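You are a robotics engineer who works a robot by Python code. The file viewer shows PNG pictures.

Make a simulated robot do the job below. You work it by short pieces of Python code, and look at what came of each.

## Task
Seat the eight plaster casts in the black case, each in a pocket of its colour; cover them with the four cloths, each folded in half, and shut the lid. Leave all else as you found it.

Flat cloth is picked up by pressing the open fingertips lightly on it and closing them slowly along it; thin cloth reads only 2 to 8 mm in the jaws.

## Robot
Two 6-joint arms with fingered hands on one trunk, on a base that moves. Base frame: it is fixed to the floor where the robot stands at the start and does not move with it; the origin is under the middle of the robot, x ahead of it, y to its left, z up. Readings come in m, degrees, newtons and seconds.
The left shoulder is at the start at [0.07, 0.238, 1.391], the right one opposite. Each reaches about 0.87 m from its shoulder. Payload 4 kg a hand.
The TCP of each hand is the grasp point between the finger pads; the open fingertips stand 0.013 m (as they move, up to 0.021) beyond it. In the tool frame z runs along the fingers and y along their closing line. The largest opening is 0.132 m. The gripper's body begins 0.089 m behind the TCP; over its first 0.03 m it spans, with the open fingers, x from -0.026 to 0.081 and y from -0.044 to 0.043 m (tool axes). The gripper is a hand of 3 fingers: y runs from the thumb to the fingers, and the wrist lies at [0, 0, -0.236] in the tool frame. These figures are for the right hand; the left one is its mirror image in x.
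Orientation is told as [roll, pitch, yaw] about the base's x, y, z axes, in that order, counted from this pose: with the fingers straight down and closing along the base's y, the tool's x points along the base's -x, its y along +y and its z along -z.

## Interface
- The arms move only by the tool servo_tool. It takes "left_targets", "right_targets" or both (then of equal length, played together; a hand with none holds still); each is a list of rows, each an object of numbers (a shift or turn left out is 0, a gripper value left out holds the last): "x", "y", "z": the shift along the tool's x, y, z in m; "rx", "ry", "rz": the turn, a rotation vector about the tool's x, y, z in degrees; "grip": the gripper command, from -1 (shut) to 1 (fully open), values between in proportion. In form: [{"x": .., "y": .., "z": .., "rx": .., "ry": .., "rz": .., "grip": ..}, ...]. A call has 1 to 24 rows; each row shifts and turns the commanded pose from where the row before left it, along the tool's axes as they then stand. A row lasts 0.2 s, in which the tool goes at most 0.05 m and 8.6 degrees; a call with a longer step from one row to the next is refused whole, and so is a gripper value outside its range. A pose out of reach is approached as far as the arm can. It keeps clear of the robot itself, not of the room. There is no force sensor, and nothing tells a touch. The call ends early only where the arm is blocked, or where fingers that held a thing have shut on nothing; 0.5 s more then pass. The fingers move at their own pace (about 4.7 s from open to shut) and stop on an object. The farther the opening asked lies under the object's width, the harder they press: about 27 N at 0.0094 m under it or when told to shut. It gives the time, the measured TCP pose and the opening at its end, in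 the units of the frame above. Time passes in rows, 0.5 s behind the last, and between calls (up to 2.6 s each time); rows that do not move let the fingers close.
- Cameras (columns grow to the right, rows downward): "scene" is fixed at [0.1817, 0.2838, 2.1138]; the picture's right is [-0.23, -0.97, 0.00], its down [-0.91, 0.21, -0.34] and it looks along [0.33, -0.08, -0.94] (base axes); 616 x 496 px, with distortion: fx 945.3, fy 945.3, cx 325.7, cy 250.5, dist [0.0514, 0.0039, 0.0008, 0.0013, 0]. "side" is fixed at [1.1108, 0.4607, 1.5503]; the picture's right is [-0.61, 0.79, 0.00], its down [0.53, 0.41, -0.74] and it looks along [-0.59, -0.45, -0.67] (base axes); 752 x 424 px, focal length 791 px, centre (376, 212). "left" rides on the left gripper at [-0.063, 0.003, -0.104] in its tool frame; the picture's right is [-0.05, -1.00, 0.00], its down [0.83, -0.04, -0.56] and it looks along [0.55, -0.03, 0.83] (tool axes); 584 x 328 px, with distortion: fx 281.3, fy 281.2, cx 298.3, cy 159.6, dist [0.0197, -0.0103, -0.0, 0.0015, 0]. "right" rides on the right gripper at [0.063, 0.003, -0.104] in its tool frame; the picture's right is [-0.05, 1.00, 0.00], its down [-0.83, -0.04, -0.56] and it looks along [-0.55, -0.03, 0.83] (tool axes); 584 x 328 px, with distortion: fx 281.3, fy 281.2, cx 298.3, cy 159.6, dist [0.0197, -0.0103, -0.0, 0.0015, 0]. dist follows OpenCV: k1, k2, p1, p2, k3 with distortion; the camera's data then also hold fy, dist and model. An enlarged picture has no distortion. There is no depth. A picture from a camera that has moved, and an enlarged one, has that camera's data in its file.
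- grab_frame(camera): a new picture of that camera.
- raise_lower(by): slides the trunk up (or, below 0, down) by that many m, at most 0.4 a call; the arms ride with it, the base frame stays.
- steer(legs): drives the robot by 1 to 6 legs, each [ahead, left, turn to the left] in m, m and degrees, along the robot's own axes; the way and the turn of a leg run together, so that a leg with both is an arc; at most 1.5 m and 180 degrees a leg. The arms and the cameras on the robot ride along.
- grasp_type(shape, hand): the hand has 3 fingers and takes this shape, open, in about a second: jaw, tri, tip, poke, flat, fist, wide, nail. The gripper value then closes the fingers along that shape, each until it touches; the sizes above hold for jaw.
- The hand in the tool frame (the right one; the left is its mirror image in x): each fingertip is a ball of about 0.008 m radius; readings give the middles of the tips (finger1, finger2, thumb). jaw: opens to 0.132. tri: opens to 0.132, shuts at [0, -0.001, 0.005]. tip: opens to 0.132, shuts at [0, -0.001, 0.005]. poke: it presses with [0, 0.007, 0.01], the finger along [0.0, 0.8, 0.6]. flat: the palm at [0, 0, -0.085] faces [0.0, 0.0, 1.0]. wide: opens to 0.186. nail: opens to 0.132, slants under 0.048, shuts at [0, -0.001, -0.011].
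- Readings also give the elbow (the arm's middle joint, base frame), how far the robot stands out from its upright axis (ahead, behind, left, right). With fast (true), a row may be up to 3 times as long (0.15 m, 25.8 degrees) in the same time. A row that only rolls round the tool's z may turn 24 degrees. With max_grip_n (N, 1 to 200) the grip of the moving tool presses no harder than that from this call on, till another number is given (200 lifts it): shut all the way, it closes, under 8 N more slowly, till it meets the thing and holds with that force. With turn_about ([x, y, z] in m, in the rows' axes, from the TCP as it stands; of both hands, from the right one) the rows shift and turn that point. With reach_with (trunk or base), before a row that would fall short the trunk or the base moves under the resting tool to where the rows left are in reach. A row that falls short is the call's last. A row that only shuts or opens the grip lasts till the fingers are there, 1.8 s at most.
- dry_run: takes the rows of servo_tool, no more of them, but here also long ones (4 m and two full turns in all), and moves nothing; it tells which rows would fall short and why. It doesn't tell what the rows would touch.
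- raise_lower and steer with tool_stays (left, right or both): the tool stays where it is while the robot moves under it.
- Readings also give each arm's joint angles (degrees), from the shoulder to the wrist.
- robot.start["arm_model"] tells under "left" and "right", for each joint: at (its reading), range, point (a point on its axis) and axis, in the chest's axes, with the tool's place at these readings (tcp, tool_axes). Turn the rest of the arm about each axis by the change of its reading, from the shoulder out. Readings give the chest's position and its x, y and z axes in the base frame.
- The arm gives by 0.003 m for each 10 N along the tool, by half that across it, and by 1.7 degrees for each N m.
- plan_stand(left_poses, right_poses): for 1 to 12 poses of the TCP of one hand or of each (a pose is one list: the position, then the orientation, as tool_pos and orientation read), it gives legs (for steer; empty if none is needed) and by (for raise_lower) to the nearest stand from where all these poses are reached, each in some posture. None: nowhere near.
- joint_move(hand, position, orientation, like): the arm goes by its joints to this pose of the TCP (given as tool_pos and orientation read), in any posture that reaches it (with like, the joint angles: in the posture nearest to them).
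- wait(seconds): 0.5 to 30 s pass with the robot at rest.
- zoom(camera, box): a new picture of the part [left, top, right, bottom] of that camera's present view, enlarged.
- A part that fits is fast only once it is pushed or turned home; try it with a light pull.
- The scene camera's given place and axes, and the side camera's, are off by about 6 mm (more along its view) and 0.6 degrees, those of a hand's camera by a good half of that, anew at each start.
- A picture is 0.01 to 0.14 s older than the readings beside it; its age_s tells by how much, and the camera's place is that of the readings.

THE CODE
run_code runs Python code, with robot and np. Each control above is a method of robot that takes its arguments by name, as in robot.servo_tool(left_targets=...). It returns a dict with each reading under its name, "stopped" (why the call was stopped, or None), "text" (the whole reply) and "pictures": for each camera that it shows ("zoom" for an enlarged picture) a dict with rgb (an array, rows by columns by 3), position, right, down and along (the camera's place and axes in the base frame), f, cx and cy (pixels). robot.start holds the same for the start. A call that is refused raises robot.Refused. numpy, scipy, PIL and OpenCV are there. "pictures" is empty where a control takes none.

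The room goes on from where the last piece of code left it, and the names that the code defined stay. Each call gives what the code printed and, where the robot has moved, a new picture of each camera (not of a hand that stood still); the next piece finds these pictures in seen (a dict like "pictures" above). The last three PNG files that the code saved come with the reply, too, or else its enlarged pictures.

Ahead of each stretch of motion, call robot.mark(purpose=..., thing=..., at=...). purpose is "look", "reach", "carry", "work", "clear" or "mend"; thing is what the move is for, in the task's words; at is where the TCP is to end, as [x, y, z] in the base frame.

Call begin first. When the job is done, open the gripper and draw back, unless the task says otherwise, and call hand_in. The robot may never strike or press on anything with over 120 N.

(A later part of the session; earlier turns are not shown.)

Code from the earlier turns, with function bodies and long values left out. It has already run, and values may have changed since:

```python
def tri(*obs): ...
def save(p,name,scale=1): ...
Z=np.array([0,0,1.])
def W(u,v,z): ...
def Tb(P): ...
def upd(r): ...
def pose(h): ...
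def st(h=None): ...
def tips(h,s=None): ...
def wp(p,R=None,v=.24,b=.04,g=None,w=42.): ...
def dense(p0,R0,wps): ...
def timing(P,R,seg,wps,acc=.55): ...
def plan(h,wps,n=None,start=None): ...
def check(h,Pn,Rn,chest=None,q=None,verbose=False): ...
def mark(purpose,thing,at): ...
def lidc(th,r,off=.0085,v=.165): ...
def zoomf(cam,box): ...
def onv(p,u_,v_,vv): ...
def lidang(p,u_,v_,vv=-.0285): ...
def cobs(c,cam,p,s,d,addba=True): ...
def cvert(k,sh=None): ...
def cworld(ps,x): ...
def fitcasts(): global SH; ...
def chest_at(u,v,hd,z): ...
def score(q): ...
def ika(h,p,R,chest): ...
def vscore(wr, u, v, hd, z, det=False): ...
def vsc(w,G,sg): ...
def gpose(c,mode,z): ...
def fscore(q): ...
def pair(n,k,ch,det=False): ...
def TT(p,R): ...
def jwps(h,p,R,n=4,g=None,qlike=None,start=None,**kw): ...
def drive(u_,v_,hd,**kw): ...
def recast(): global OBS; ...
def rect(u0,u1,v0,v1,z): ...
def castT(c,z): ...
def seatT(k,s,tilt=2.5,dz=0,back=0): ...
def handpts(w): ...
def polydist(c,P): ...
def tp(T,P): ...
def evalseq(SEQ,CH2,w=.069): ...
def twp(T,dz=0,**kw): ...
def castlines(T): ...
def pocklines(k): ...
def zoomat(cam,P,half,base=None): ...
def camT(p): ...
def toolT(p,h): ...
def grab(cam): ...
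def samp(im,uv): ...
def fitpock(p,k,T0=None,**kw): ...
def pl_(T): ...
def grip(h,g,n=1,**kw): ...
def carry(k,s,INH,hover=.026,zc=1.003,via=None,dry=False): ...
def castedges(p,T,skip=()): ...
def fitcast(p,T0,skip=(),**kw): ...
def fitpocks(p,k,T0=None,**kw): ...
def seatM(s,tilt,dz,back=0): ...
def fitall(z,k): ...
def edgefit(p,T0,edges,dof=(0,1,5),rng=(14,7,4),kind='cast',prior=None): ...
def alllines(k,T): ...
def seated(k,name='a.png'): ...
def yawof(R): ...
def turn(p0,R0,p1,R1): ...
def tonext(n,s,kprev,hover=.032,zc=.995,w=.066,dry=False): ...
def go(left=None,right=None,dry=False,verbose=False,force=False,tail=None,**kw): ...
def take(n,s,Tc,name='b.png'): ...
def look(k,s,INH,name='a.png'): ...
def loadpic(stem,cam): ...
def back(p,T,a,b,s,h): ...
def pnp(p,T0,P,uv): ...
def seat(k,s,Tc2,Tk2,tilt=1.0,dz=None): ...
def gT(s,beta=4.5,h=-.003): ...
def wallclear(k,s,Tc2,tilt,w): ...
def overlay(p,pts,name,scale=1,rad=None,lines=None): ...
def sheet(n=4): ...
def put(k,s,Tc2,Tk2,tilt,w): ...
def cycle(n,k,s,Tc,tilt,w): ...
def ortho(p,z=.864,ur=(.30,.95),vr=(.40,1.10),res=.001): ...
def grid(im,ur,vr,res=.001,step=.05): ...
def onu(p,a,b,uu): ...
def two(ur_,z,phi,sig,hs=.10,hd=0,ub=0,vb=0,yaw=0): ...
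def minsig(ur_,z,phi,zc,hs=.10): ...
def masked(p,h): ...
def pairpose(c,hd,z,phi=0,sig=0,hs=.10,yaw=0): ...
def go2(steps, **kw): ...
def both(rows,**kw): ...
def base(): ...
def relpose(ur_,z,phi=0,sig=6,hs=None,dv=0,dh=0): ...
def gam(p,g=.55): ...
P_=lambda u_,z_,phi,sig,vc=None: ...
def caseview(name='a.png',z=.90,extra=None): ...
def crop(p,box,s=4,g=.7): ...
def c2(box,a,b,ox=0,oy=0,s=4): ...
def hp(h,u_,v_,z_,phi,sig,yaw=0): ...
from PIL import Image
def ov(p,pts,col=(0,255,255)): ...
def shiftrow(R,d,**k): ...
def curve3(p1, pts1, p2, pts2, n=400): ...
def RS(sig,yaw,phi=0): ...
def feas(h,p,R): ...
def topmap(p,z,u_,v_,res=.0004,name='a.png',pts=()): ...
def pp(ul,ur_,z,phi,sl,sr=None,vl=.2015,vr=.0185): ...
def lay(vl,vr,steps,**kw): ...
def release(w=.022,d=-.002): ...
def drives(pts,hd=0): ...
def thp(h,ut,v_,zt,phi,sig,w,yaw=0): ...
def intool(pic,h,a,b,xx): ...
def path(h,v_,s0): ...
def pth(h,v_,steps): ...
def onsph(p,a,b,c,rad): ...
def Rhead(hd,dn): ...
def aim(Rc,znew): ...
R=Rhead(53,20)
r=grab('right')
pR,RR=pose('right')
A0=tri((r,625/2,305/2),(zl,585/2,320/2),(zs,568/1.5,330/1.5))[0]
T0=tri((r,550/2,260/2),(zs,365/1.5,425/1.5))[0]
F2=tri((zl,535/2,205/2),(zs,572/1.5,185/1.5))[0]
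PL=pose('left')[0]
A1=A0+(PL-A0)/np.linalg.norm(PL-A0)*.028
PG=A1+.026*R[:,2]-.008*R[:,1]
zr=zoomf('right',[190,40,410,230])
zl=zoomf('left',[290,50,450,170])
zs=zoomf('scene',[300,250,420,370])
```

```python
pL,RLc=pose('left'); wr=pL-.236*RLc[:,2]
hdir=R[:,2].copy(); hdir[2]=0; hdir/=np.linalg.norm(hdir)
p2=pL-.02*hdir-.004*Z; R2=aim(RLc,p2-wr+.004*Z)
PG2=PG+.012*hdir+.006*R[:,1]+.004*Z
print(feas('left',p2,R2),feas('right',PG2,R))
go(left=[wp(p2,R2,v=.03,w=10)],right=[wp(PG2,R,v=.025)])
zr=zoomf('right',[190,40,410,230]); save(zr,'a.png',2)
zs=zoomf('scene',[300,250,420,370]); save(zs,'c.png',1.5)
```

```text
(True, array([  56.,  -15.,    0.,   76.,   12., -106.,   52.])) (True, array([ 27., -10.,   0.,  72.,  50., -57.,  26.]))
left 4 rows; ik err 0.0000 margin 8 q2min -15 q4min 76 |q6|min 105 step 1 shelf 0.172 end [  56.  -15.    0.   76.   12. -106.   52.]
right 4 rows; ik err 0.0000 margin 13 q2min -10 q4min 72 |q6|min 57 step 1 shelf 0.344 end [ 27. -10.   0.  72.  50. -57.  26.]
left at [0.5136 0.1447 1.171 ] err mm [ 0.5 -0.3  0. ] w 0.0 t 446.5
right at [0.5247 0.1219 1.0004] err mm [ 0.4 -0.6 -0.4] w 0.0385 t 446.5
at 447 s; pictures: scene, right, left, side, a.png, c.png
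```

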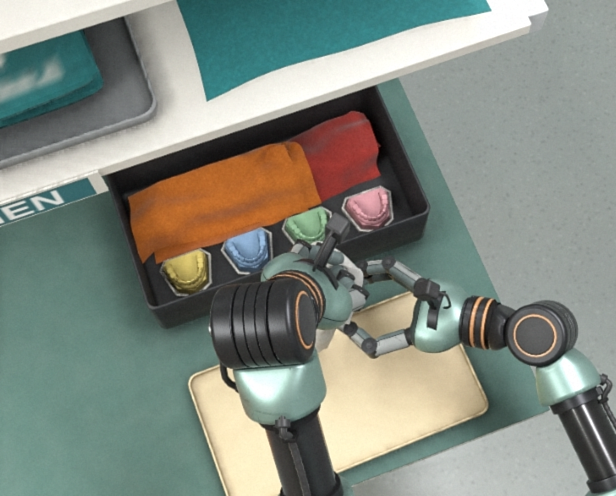

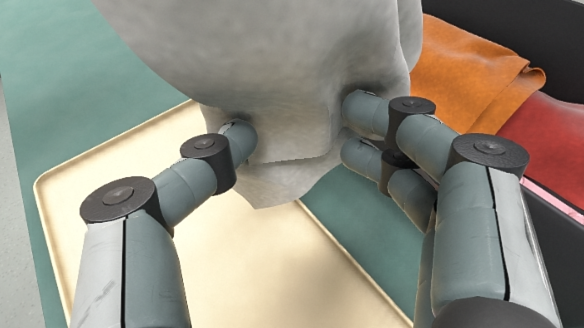

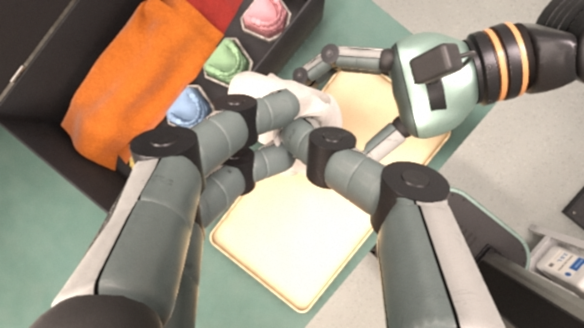

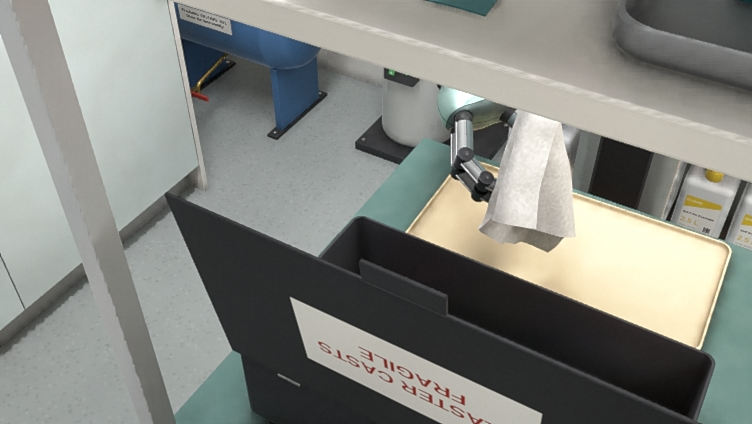

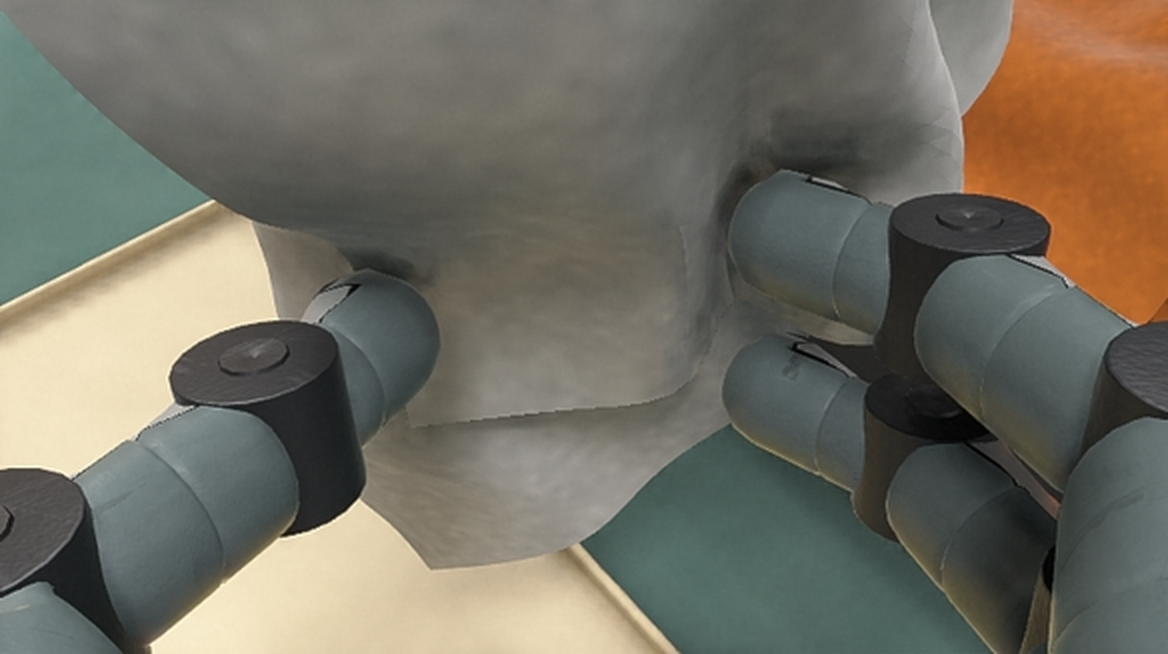

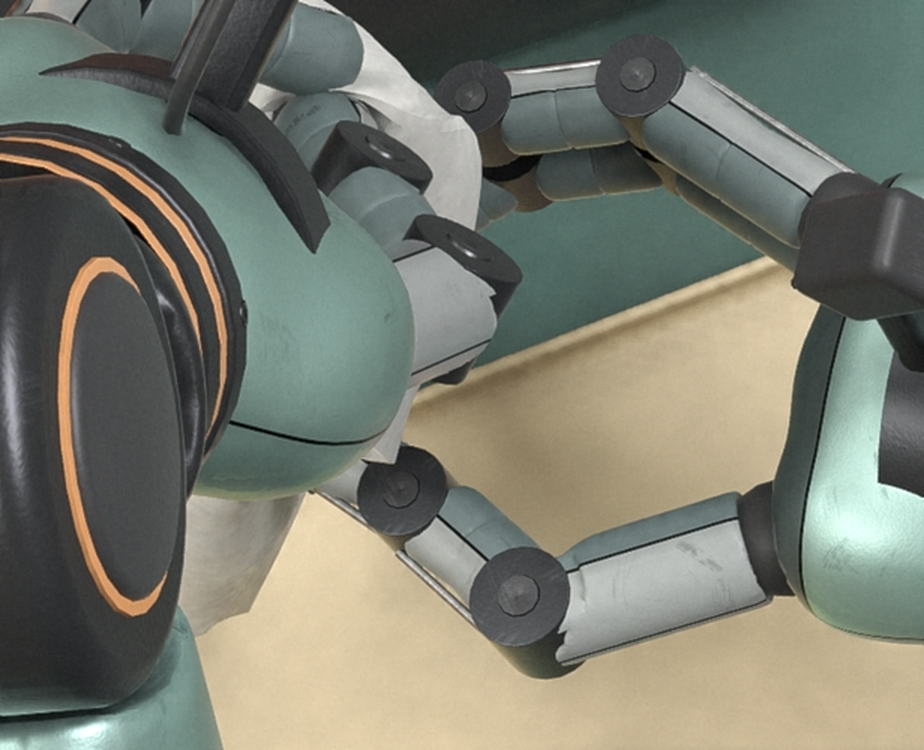

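```python
res=robot.servo_tool(right_targets=[dict(grip=-1.)]*2); upd(res); print(res['stopped']); st()
zr=zoomf('right',[190,40,410,230]); save(zr,'a.png',2)
zsd=zoomf('side',[400,90,660,265]); save(zsd,'b.png',1.5)
```

```text
None
left T [0.513  0.1451 1.1709] ori [3.9, -32.2, -48.0] w 0.0 q [55.2, -15.2, 0.0, 77.6, 11.0, -107.0, 51.8]
right T [0.525  0.1223 1.0002] ori [-0.3, 69.9, -119.7] w 0.0 q [26.4, -9.3, 0.0, 72.9, 50.3, -57.5, 26.1]
t 452.9 base [-0.1753, 0.0816, 7.5] chest [-0.1732, 0.0857, 1.3303]
at 454 s; pictures: scene, right, side, a.png, b.png
```

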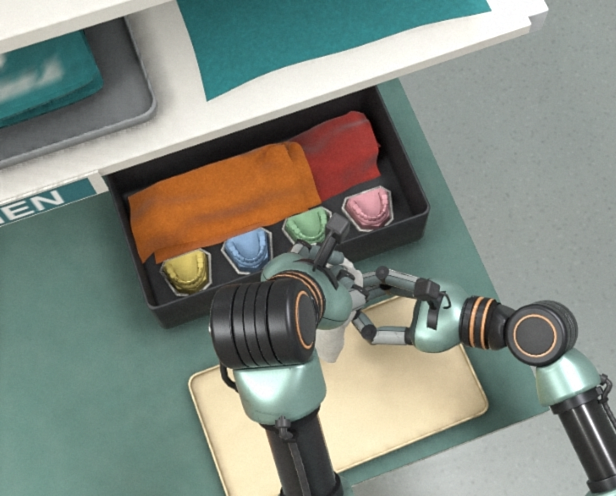

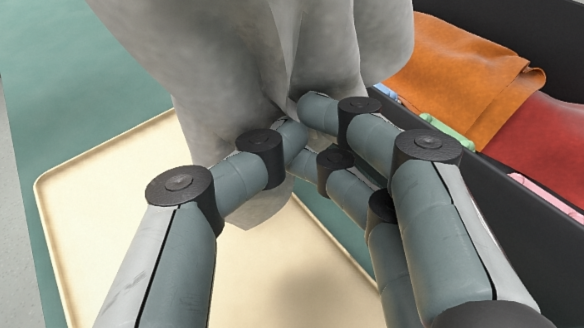

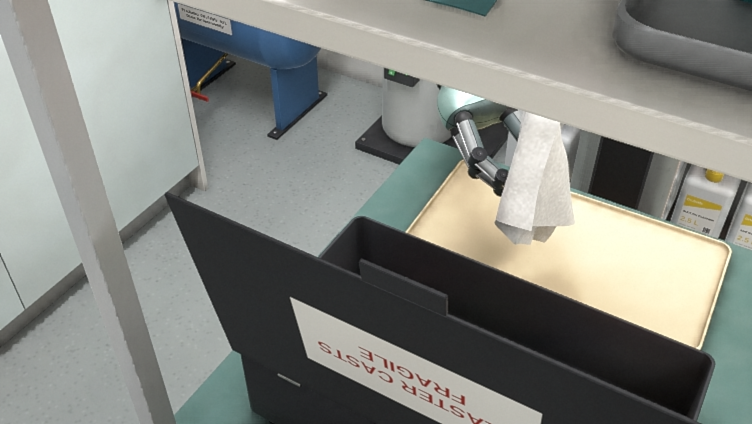

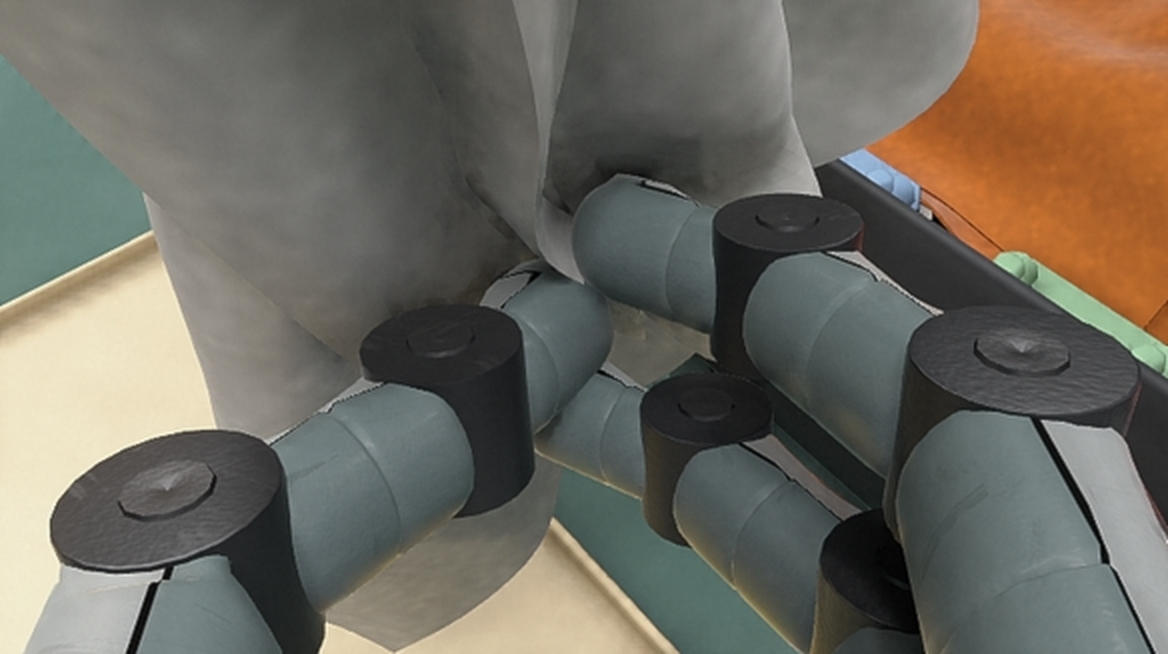

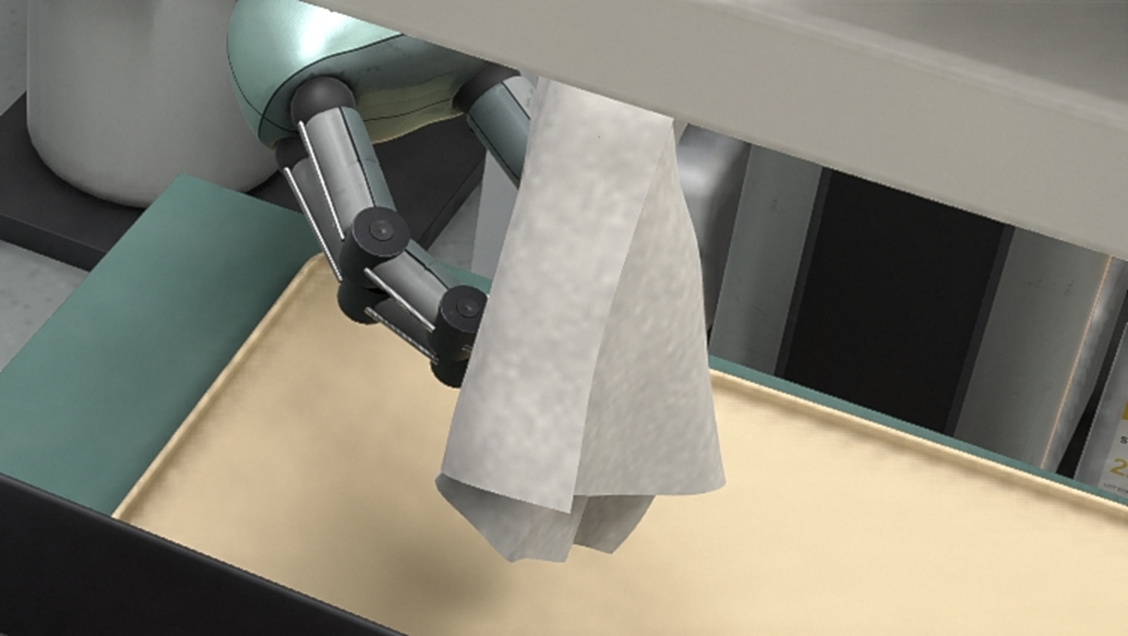

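```python
mark('mend','white cloth',W(.50,.03,1.11))
go(left=[wp(*hp('left',.505,.195,1.155,24,10,15),v=.06,w=25)],right=[wp(W(.50,.065,1.055),Rhead(72,40),v=.06,w=25)])
st()
```

```text
left 8 rows; ik err 0.0000 margin 5 q2min -16 q4min 77 |q6|min 107 step 5 shelf 0.173 end [  52.  -16.    0.   82.   -4. -110.   21.]
right 8 rows; ik err 0.0000 margin 15 q2min -8 q4min 71 |q6|min 61 step 5 shelf 0.215 end [ 42.  -3.   0.  71.  44. -91.  30.]
left at [0.5052 0.1949 1.155 ] err mm [ 0.2 -0.1  0. ] w 0.0 t 456.9
right at [0.5002 0.0657 1.0541] err mm [ 0.2  0.7 -0.9] w 0.0 t 456.9
left T [0.5052 0.1949 1.155 ] ori [21.2, -15.2, -72.7] w 0.0 q [52.2, -16.6, 0.0, 82.9, -4.6, -110.6, 20.9]
right T [0.5002 0.0657 1.0541] ori [0.0, 49.9, -101.1] w 0.0 q [41.0, -2.7, 0.0, 72.9, 43.9, -91.3, 30.3]
t 456.9 base [-0.1753, 0.0816, 7.5] chest [-0.1728, 0.0855, 1.3303]
at 457 s; pictures: scene, right, left, side
```

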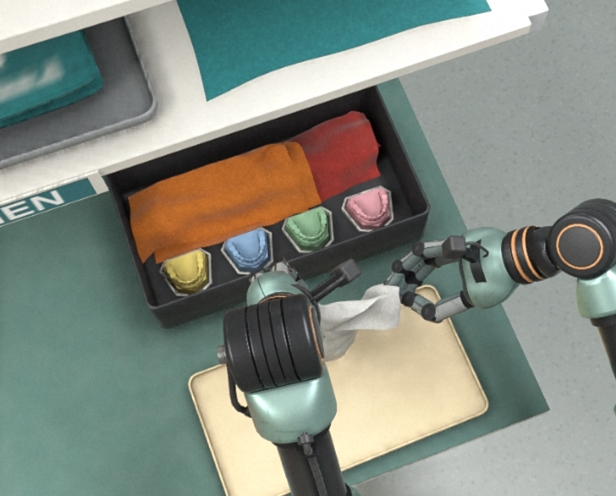

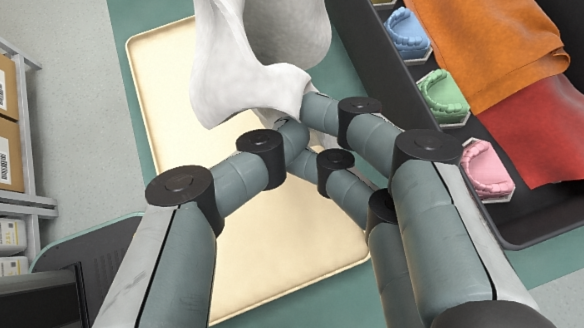

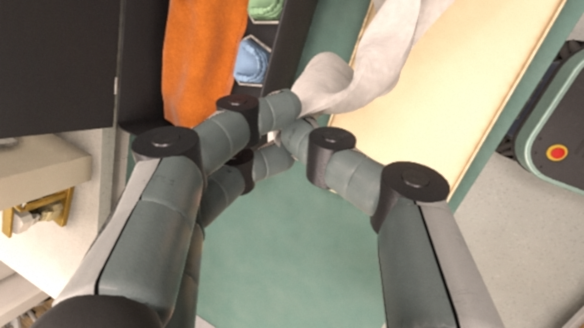

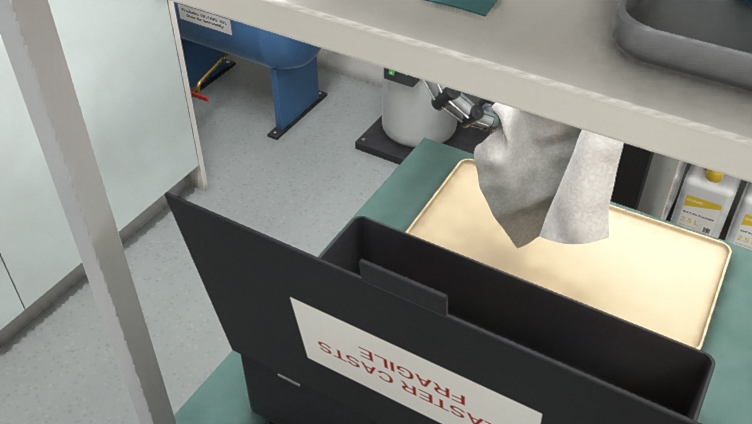

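```python
go(left=[wp(*hp('left',.505,.215,1.115,19,7),v=.08,w=30)],right=[wp(*hp('right',.505,.028,1.115,19,11),v=.08,w=30)])
st()
zs=zoomf('scene',[260,220,460,380]); save(zs,'a.png',1.5)
zsd=zoomf('side',[400,90,690,290]); save(zsd,'b.png',1.5)
```

```text
left 9 rows; ik err 0.0000 margin 5 q2min -16 q4min 77 |q6|min 110 step 2 shelf 0.172 end [  52.  -14.    0.   77.   -5. -110.    6.]
right 9 rows; ik err 0.0000 margin 6 q2min -15 q4min 72 |q6|min 92 step 6 shelf 0.169 end [  51.  -15.    0.   77.   -2. -109.    8.]
left at [0.5052 0.2146 1.1148] err mm [ 0.2 -0.4 -0.2] w 0.0 t 462.4
right at [0.5048 0.0283 1.1159] err mm [-0.2  0.3  0.9] w 0.0 t 462.4
left T [0.5052 0.2146 1.1148] ori [19.5, -6.9, -85.0] w 0.0 q [50.9, -14.7, 0.0, 78.8, -5.6, -109.9, 5.6]
right T [0.5048 0.0283 1.1159] ori [19.4, 10.3, -79.3] w 0.0 q [50.8, -15.5, 0.0, 78.5, -2.7, -109.4, 7.6]
t 462.4 base [-0.1753, 0.0816, 7.5] chest [-0.1728, 0.0858, 1.3303]
at 463 s; pictures: scene, right, left, side, a.png, b.png
```

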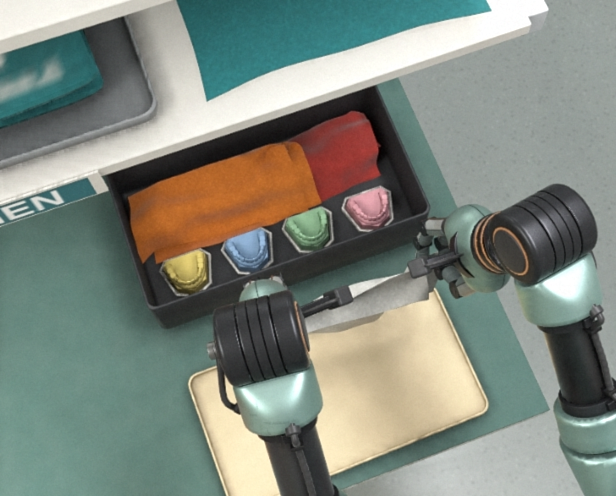

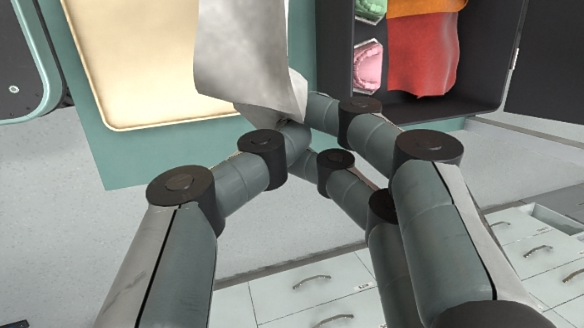

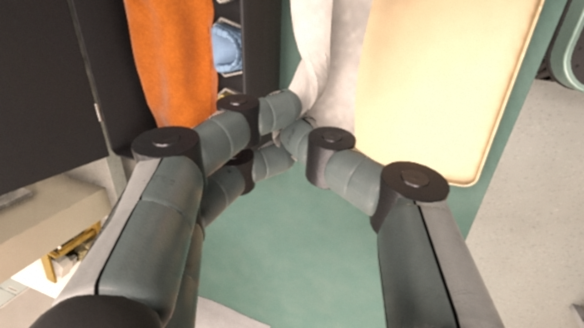

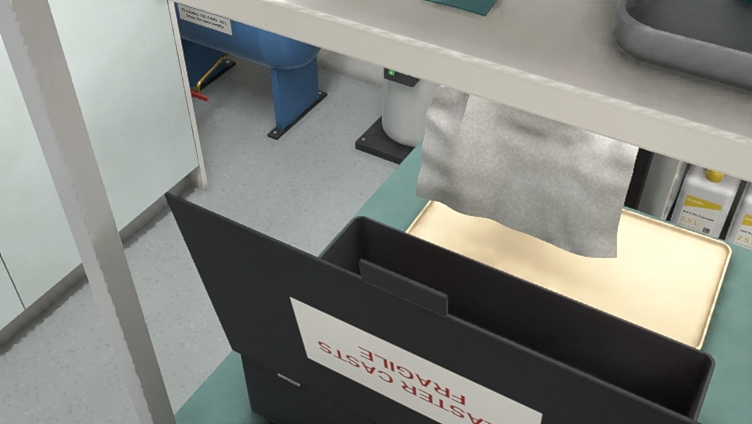

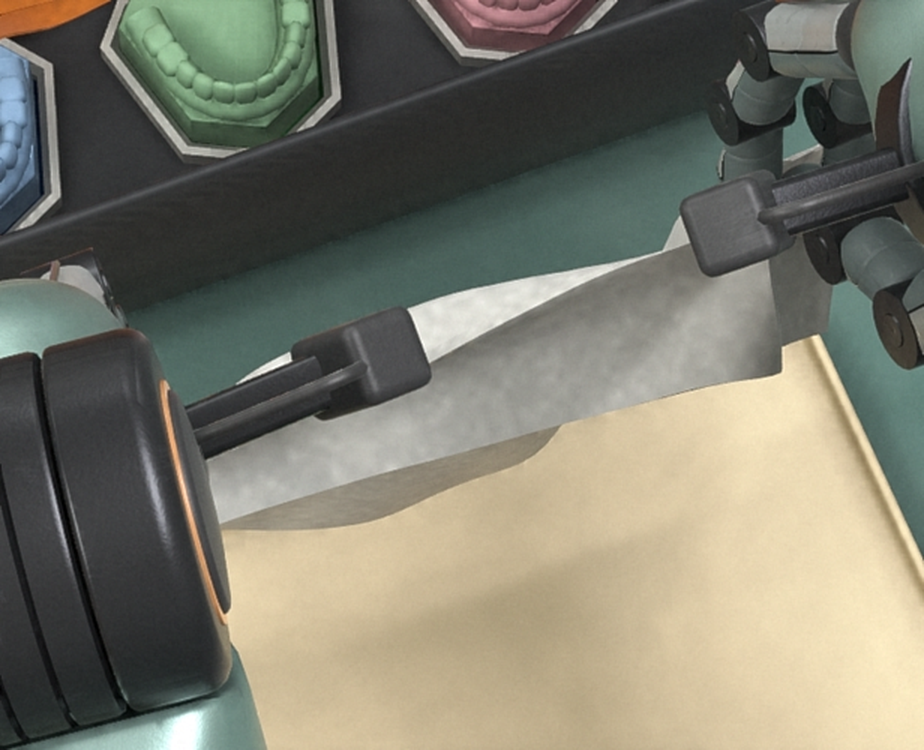

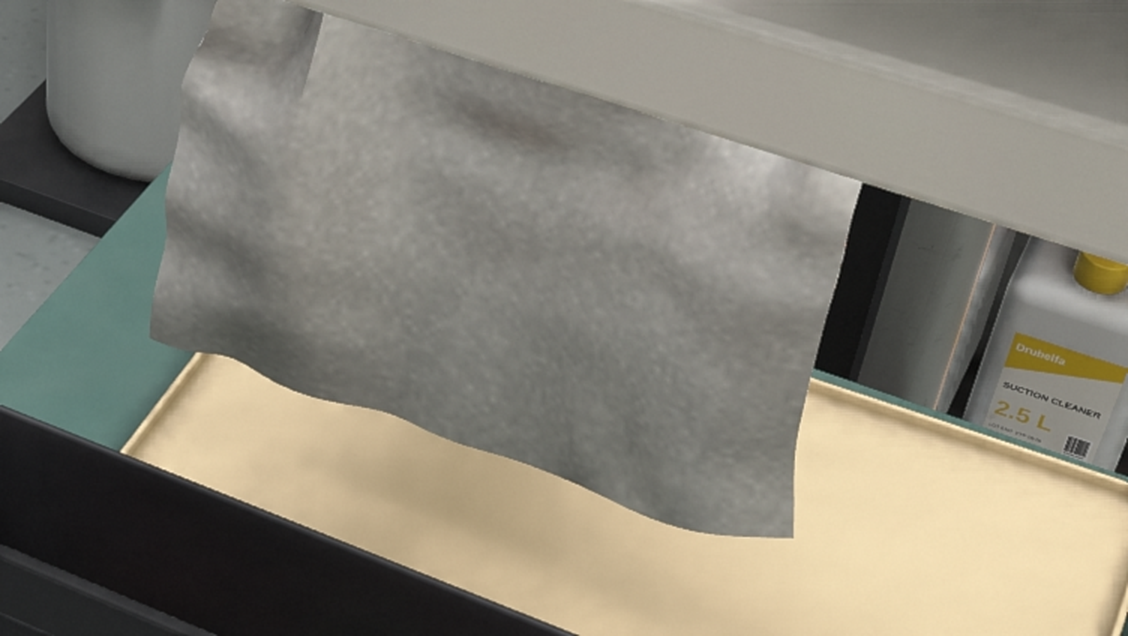

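```python
zsd=zoomf('side',[400,90,690,290]); zs=zoomf('scene',[260,220,460,380]); r=grab('right'); l=grab('left')
save(r,'a.png',2); save(l,'b.png',2)
print('BR',[np.round(x,3) for x in (lambda o:(Tb(o[0]),o[1]))(tri((zsd,150/1.5,338/1.5),(zs,825/1.5,335/1.5)))])
print('TR',[np.round(x,3) for x in (lambda o:(Tb(o[0]),o[1]))(tri((r,197,93),(zs,781/1.5,372/1.5)))])
for uu in (.47,.49,.51,.53): print(uu,[np.round(onu(zsd,a/1.5,b/1.5,uu),3).tolist() for a,b in [(150,338),(480,448),(793,537)]])
for h in ('left','right'): print([np.round(Tb(t),3).tolist() for t in tips(h)])
```

```text
BR [array([ 0.52 , -0.003,  0.925]), array([0.002, 0.002])]
TR [array([0.465, 0.053, 1.115]), array([0.001, 0.001])]
0.47 [[0.47, -0.03, 0.877], [0.47, 0.113, 0.883], [0.47, 0.233, 0.896]]
0.49 [[0.49, -0.02, 0.896], [0.49, 0.119, 0.903], [0.49, 0.235, 0.915]]
0.51 [[0.51, -0.01, 0.916], [0.51, 0.125, 0.922], [0.51, 0.238, 0.934]]
0.53 [[0.53, -0.0, 0.935], [0.53, 0.131, 0.941], [0.53, 0.24, 0.953]]
[[0.512, 0.202, 1.113], [0.514, 0.225, 1.113], [0.505, 0.214, 1.112]]
[[0.513, 0.041, 1.115], [0.504, 0.017, 1.109], [0.502, 0.03, 1.111]]
at 467 s; pictures: a.png, b.png
```

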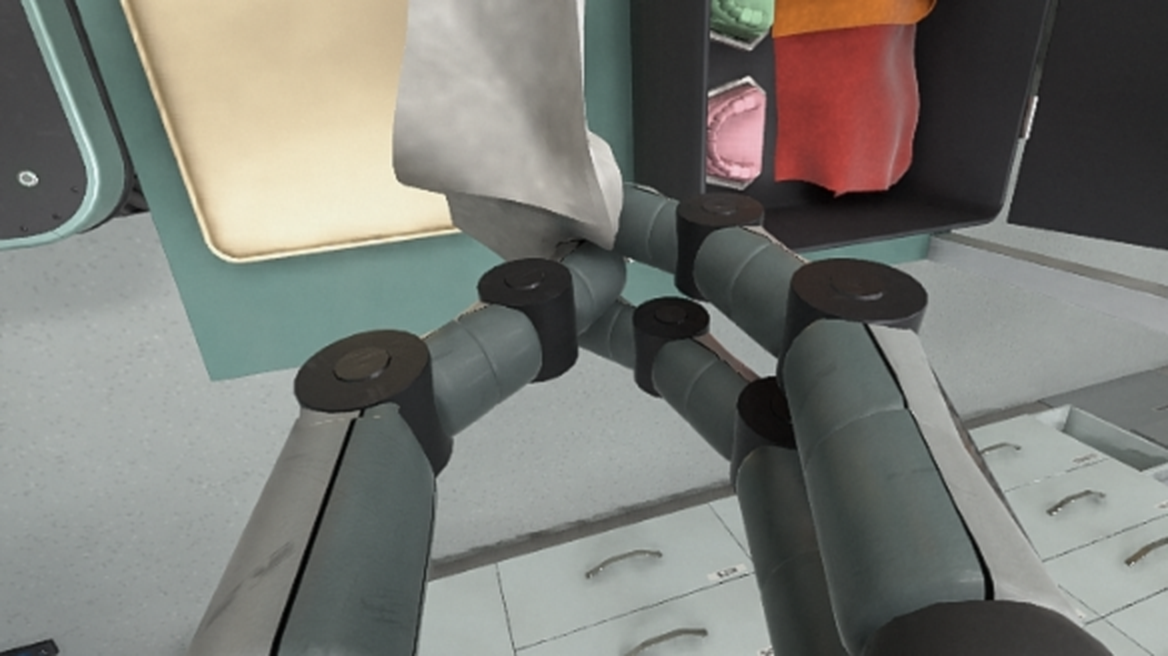

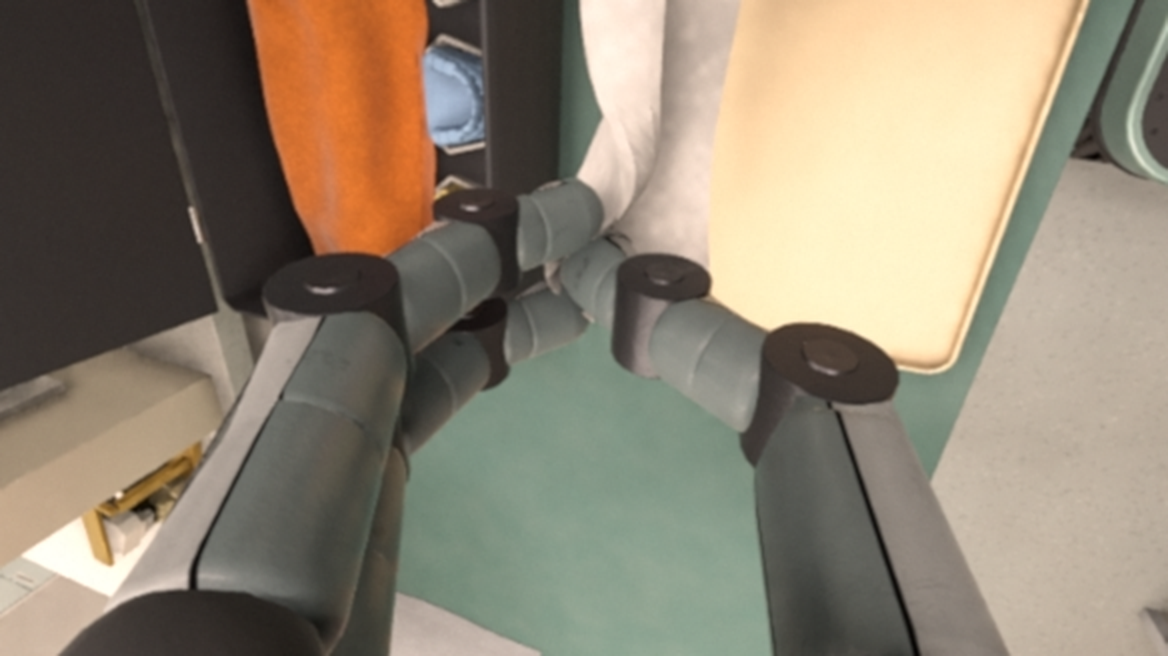

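```python
VL,VR=.222,.0
go(left=[wp(*hp('left',.515,VL,1.168,37,6),v=.08,w=25)],right=[wp(*hp('right',.515,VR,1.168,37,9),v=.08,w=25)],dry=True)
# later poses, as seen from the present base shifted by db
for db,u_,z_,ph in [(.125,.64,1.10,33),(.125,.68,1.05,30),(.125,.72,1.02,30),(.125,.77,.985,35),(.16,.77,.985,28),(.16,.64,1.168,37),(.16,.64,1.10,33),(.16,.70,.95,5),(.16,.69,.916,3),(.16,.68,.916,0)]:
    print(db,u_,z_,ph,feas('left',*hp('left',u_-db,VL,z_,ph,5)),feas('right',*hp('right',u_-db,VR+.006,z_,ph,5 if z_>.98 else 0)))
```

```text
left 5 rows; ik err 0.0000 margin 6 q2min -17 q4min 80 |q6|min 102 step 4 shelf 0.181 end [  46.  -17.    0.   93.  -11. -102.    0.]
right 5 rows; ik err 0.0000 margin 7 q2min -16 q4min 80 |q6|min 102 step 4 shelf 0.180 end [  45.  -16.    0.   94.   -8. -102.    1.]
left hand would fall short: row 5 (row 5: the arm would meet the robot's body; short by 0.004 m and 1.0 degrees; the last pose is in reach with the trunk moved by -0.05 m; with reach_with the robot looks for a place from which the rows are in reach)
left fingertips at the last pose, as now bent (base frame): [[0.492, 0.273, 1.167], [0.49, 0.297, 1.169], [0.483, 0.284, 1.164]]
right fingertips at the last pose, as now bent (base frame): [[0.517, 0.078, 1.169], [0.513, 0.053, 1.161], [0.511, 0.065, 1.163]]
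0.125 0.64 1.1 33 (False, array([ 41., -17.,   0.,  89., -12., -97.,   1.])) (False, array([ 40., -19.,   0.,  89., -14., -96.,   1.]))
0.125 0.68 1.05 30 (True, array([ 45., -14.,   0.,  72.,  -8., -88.,   4.])) (True, array([ 45., -15.,   0.,  72., -10., -88.,   5.]))
0.125 0.72 1.02 30 (True, array([ 52., -11.,   0.,  55.,  -5., -77.,   5.])) (True, array([ 52., -12.,   0.,  55.,  -7., -77.,   7.]))
0.125 0.77 0.985 35 (True, array([ 63., -10.,   0.,  26.,  -4., -54.,   7.])) (True, array([ 63., -11.,   0.,  26.,  -6., -54.,   9.]))
0.16 0.77 0.985 28 (True, array([ 57., -10.,   0.,  39.,  -4., -68.,   6.])) (True, array([ 57., -11.,   0.,  39.,  -5., -68.,   8.]))
0.16 0.64 1.168 37 (False, array([  41.,  -21.,    0.,  102.,  -17., -105.,   -3.])) (False, array([  41.,  -24.,    0.,  102.,  -20., -105.,   -3.]))
0.16 0.64 1.1 33 (False, array([  35.,  -20.,    0.,   99.,  -15., -100.,   -2.])) (False, array([  35.,  -22.,    0.,   98.,  -18., -100.,   -2.]))
0.16 0.7 0.95 5 (True, array([ 70.,  -9.,   0.,  13.,   1., -77.,   8.])) (False, array([ 71., -12.,   0.,  12.,  -5., -78.,  13.]))
0.16 0.69 0.916 3 (False, array([ 69.,  -9.,   0.,  10.,   1., -75.,   8.])) (False, array([ 69., -12.,   0.,  10.,  -5., -76.,  13.]))
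0.16 0.68 0.916 0 (False, array([ 69.,  -9.,   0.,  10.,   2., -78.,   8.])) (False, array([ 69., -12.,   0.,  10.,  -4., -79.,  13.]))
at 470 s; pictures: scene, side
```

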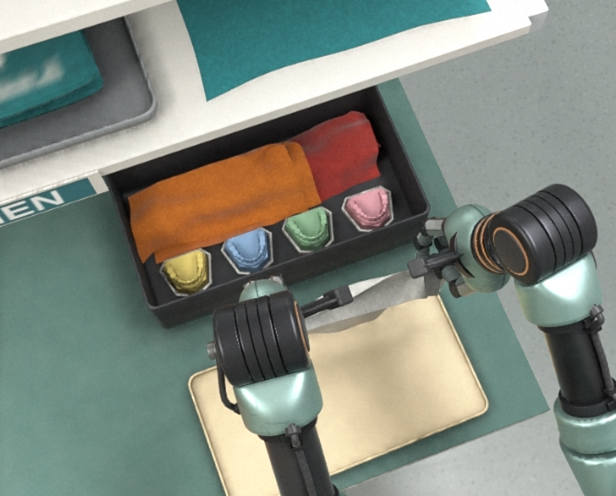

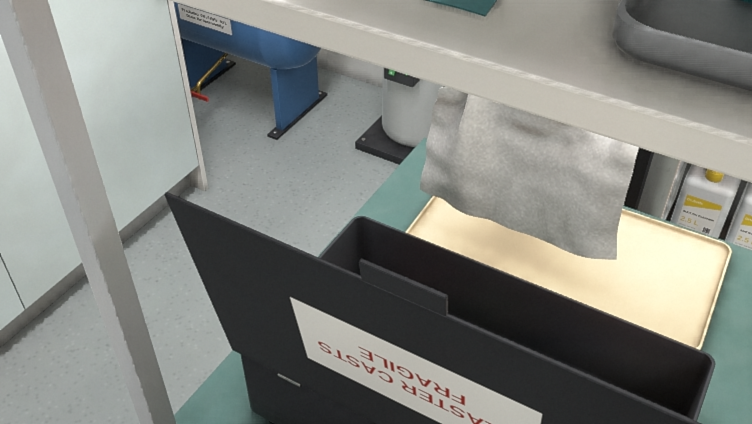

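```python
for sg in (10,13,16): print(sg,feas('left',*hp('left',.515,VL,1.10,33,sg)),feas('right',*hp('right',.515,VR,1.10,33,sg+2)))
mark('mend','white cloth',W(.64,VL,1.168))
go(left=[wp(*hp('left',.515,VL,1.168,36,12),v=.08,w=25)],right=[wp(*hp('right',.515,VR,1.168,36,14),v=.08,w=25)])
st()
zsd=zoomf('side',[380,90,690,290]); save(zsd,'b.png',1.5)
```

```text
10 (True, array([ 40., -14.,   0.,  90.,  -3., -97.,   1.])) (True, array([ 40., -13.,   0.,  90.,  -1., -97.,   2.]))
13 (True, array([ 40., -12.,   0.,  90.,   2., -97.,   1.])) (True, array([ 40., -11.,   0.,  90.,   4., -97.,   2.]))
16 (True, array([ 40., -10.,   0.,  90.,   7., -97.,   2.])) (True, array([ 40.,  -9.,   0.,  90.,   9., -97.,   2.]))
left 5 rows; ik err 0.0000 margin 6 q2min -14 q4min 80 |q6|min 103 step 4 shelf 0.181 end [  46.  -13.    0.   93.   -0. -103.    2.]
right 5 rows; ik err 0.0000 margin 7 q2min -15 q4min 80 |q6|min 103 step 4 shelf 0.180 end [  46.  -13.    0.   93.    1. -103.    3.]
left at [0.5149 0.2188 1.1682] err mm [-0.1 -3.2  0.2] w 0.0 t 471.6
right at [0.5146 0.0033 1.1679] err mm [-0.4  3.3 -0.1] w 0.0 t 471.6
left T [0.5149 0.2188 1.1682] ori [36.6, -9.7, -90.5] w 0.0 q [46.0, -13.9, 0.0, 93.7, -1.1, -103.4, 1.3]
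right T [0.5146 0.0033 1.1679] ori [36.8, 11.7, -73.9] w 0.0 q [45.6, -12.5, 0.0, 94.4, 2.2, -103.5, 2.6]
t 471.6 base [-0.1753, 0.0816, 7.5] chest [-0.1731, 0.0858, 1.3303]
at 472 s; pictures: scene, right, left, side, b.png
```

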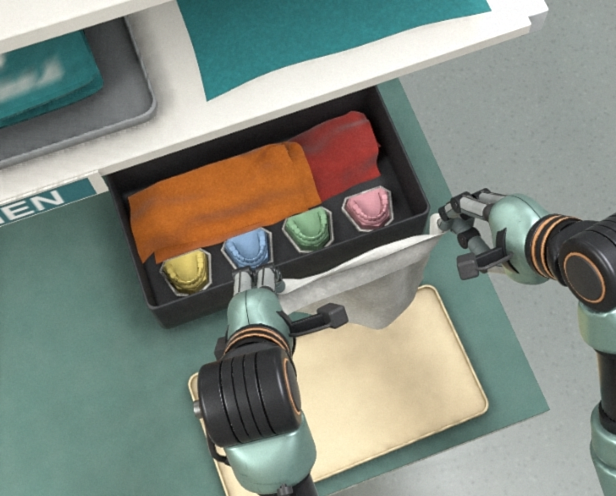

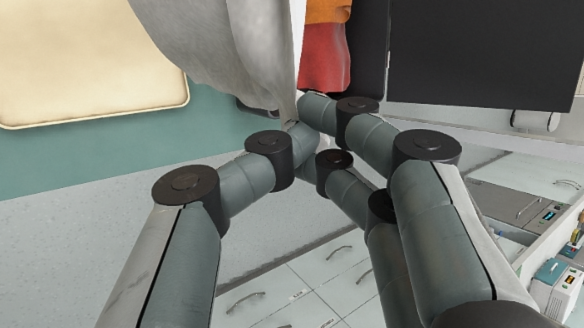

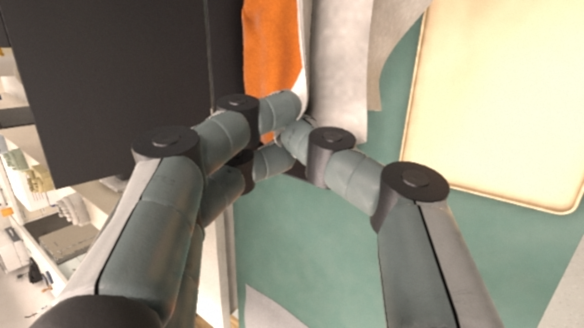

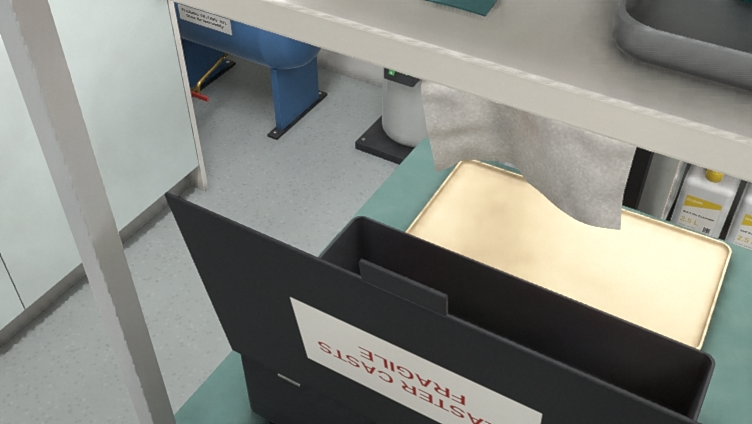

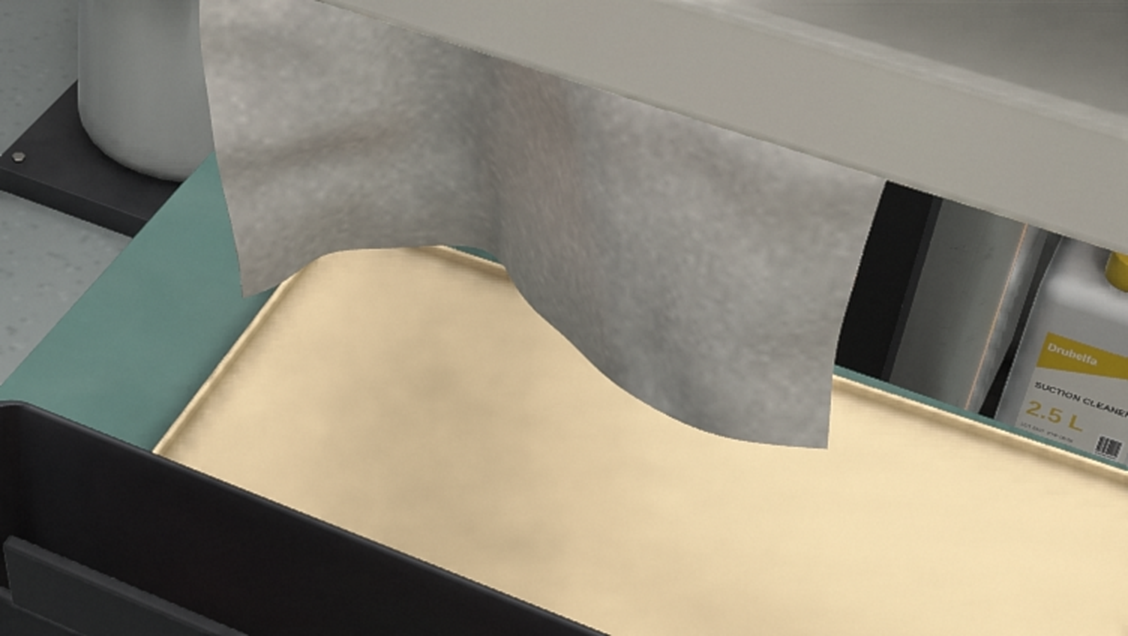

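```python
VL,VR=.214,.010
go(left=[wp(*hp('left',.515,VL-.0032,1.168,36,9),v=.03,w=10)],right=[wp(*hp('right',.515,VR+.0033,1.168,36,12),v=.03,w=10)])
st()
```

```text
left 2 rows; ik err 0.0000 margin 6 q2min -17 q4min 92 |q6|min 102 step 3 shelf 0.221 end [  46.  -17.    0.   92.   -7. -102.    1.]
right 2 rows; ik err 0.0000 margin 7 q2min -16 q4min 93 |q6|min 102 step 3 shelf 0.220 end [  46.  -16.    0.   93.   -4. -102.    2.]
left at [0.5151 0.2141 1.1681] err mm [0.1 3.3 0.1] w 0.0 t 475.6
right at [0.5153 0.01   1.1683] err mm [ 0.3 -3.3  0.3] w 0.0 t 475.6
left T [0.5151 0.2141 1.1681] ori [36.3, -7.0, -87.8] w 0.0 q [46.1, -17.2, 0.0, 93.1, -8.3, -102.9, 0.9]
right T [0.5153 0.01   1.1683] ori [36.5, 9.4, -76.1] w 0.0 q [45.8, -15.8, 0.0, 93.7, -4.4, -103.1, 2.2]
t 475.6 base [-0.1753, 0.0816, 7.5] chest [-0.1732, 0.0857, 1.3303]
at 476 s; pictures: scene, right, left, side
```

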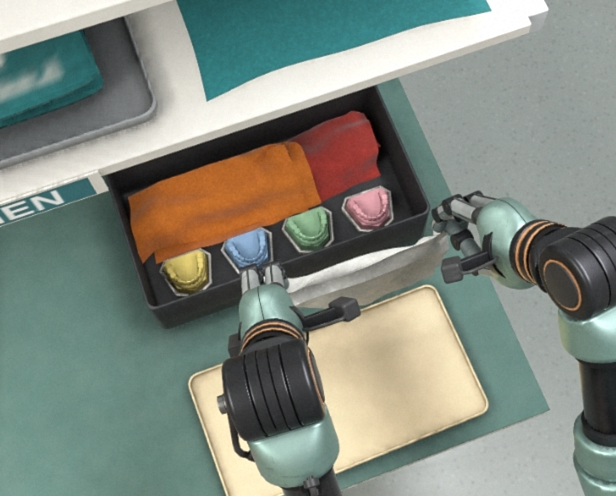

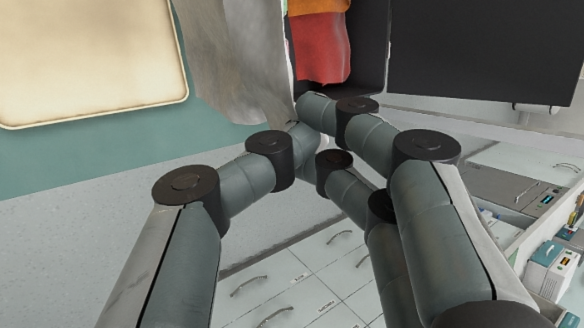

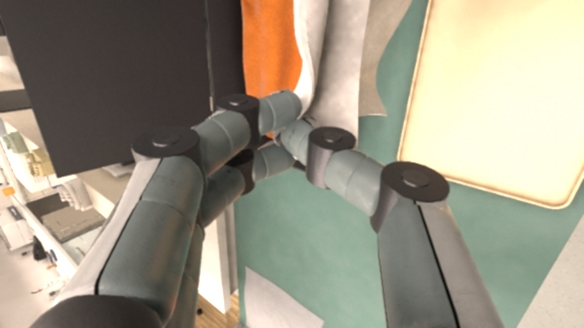

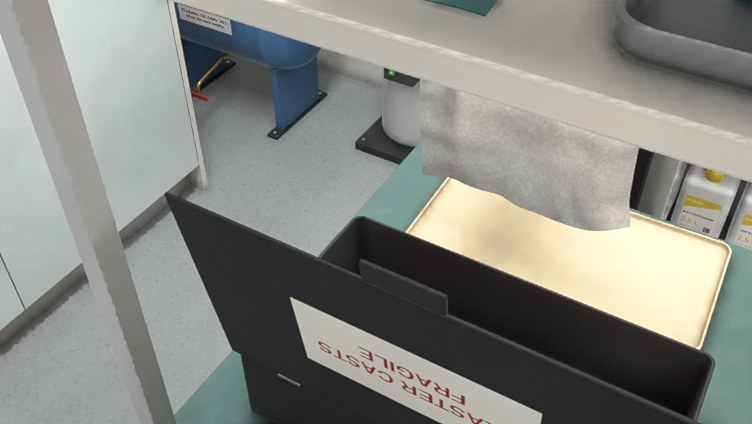

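```python
zsd=zoomf('side',[380,90,690,290]); save(zsd,'a.png',1.5)
zs=zoomf('scene',[260,200,480,380]); save(zs,'b.png',1.5)
r=grab('right'); l=grab('left')
Image.fromarray(np.vstack([l['rgb'],r['rgb']])).resize((876,984)).save('c.png')
```

```text
at 477 s; pictures: a.png, b.png, c.png
```

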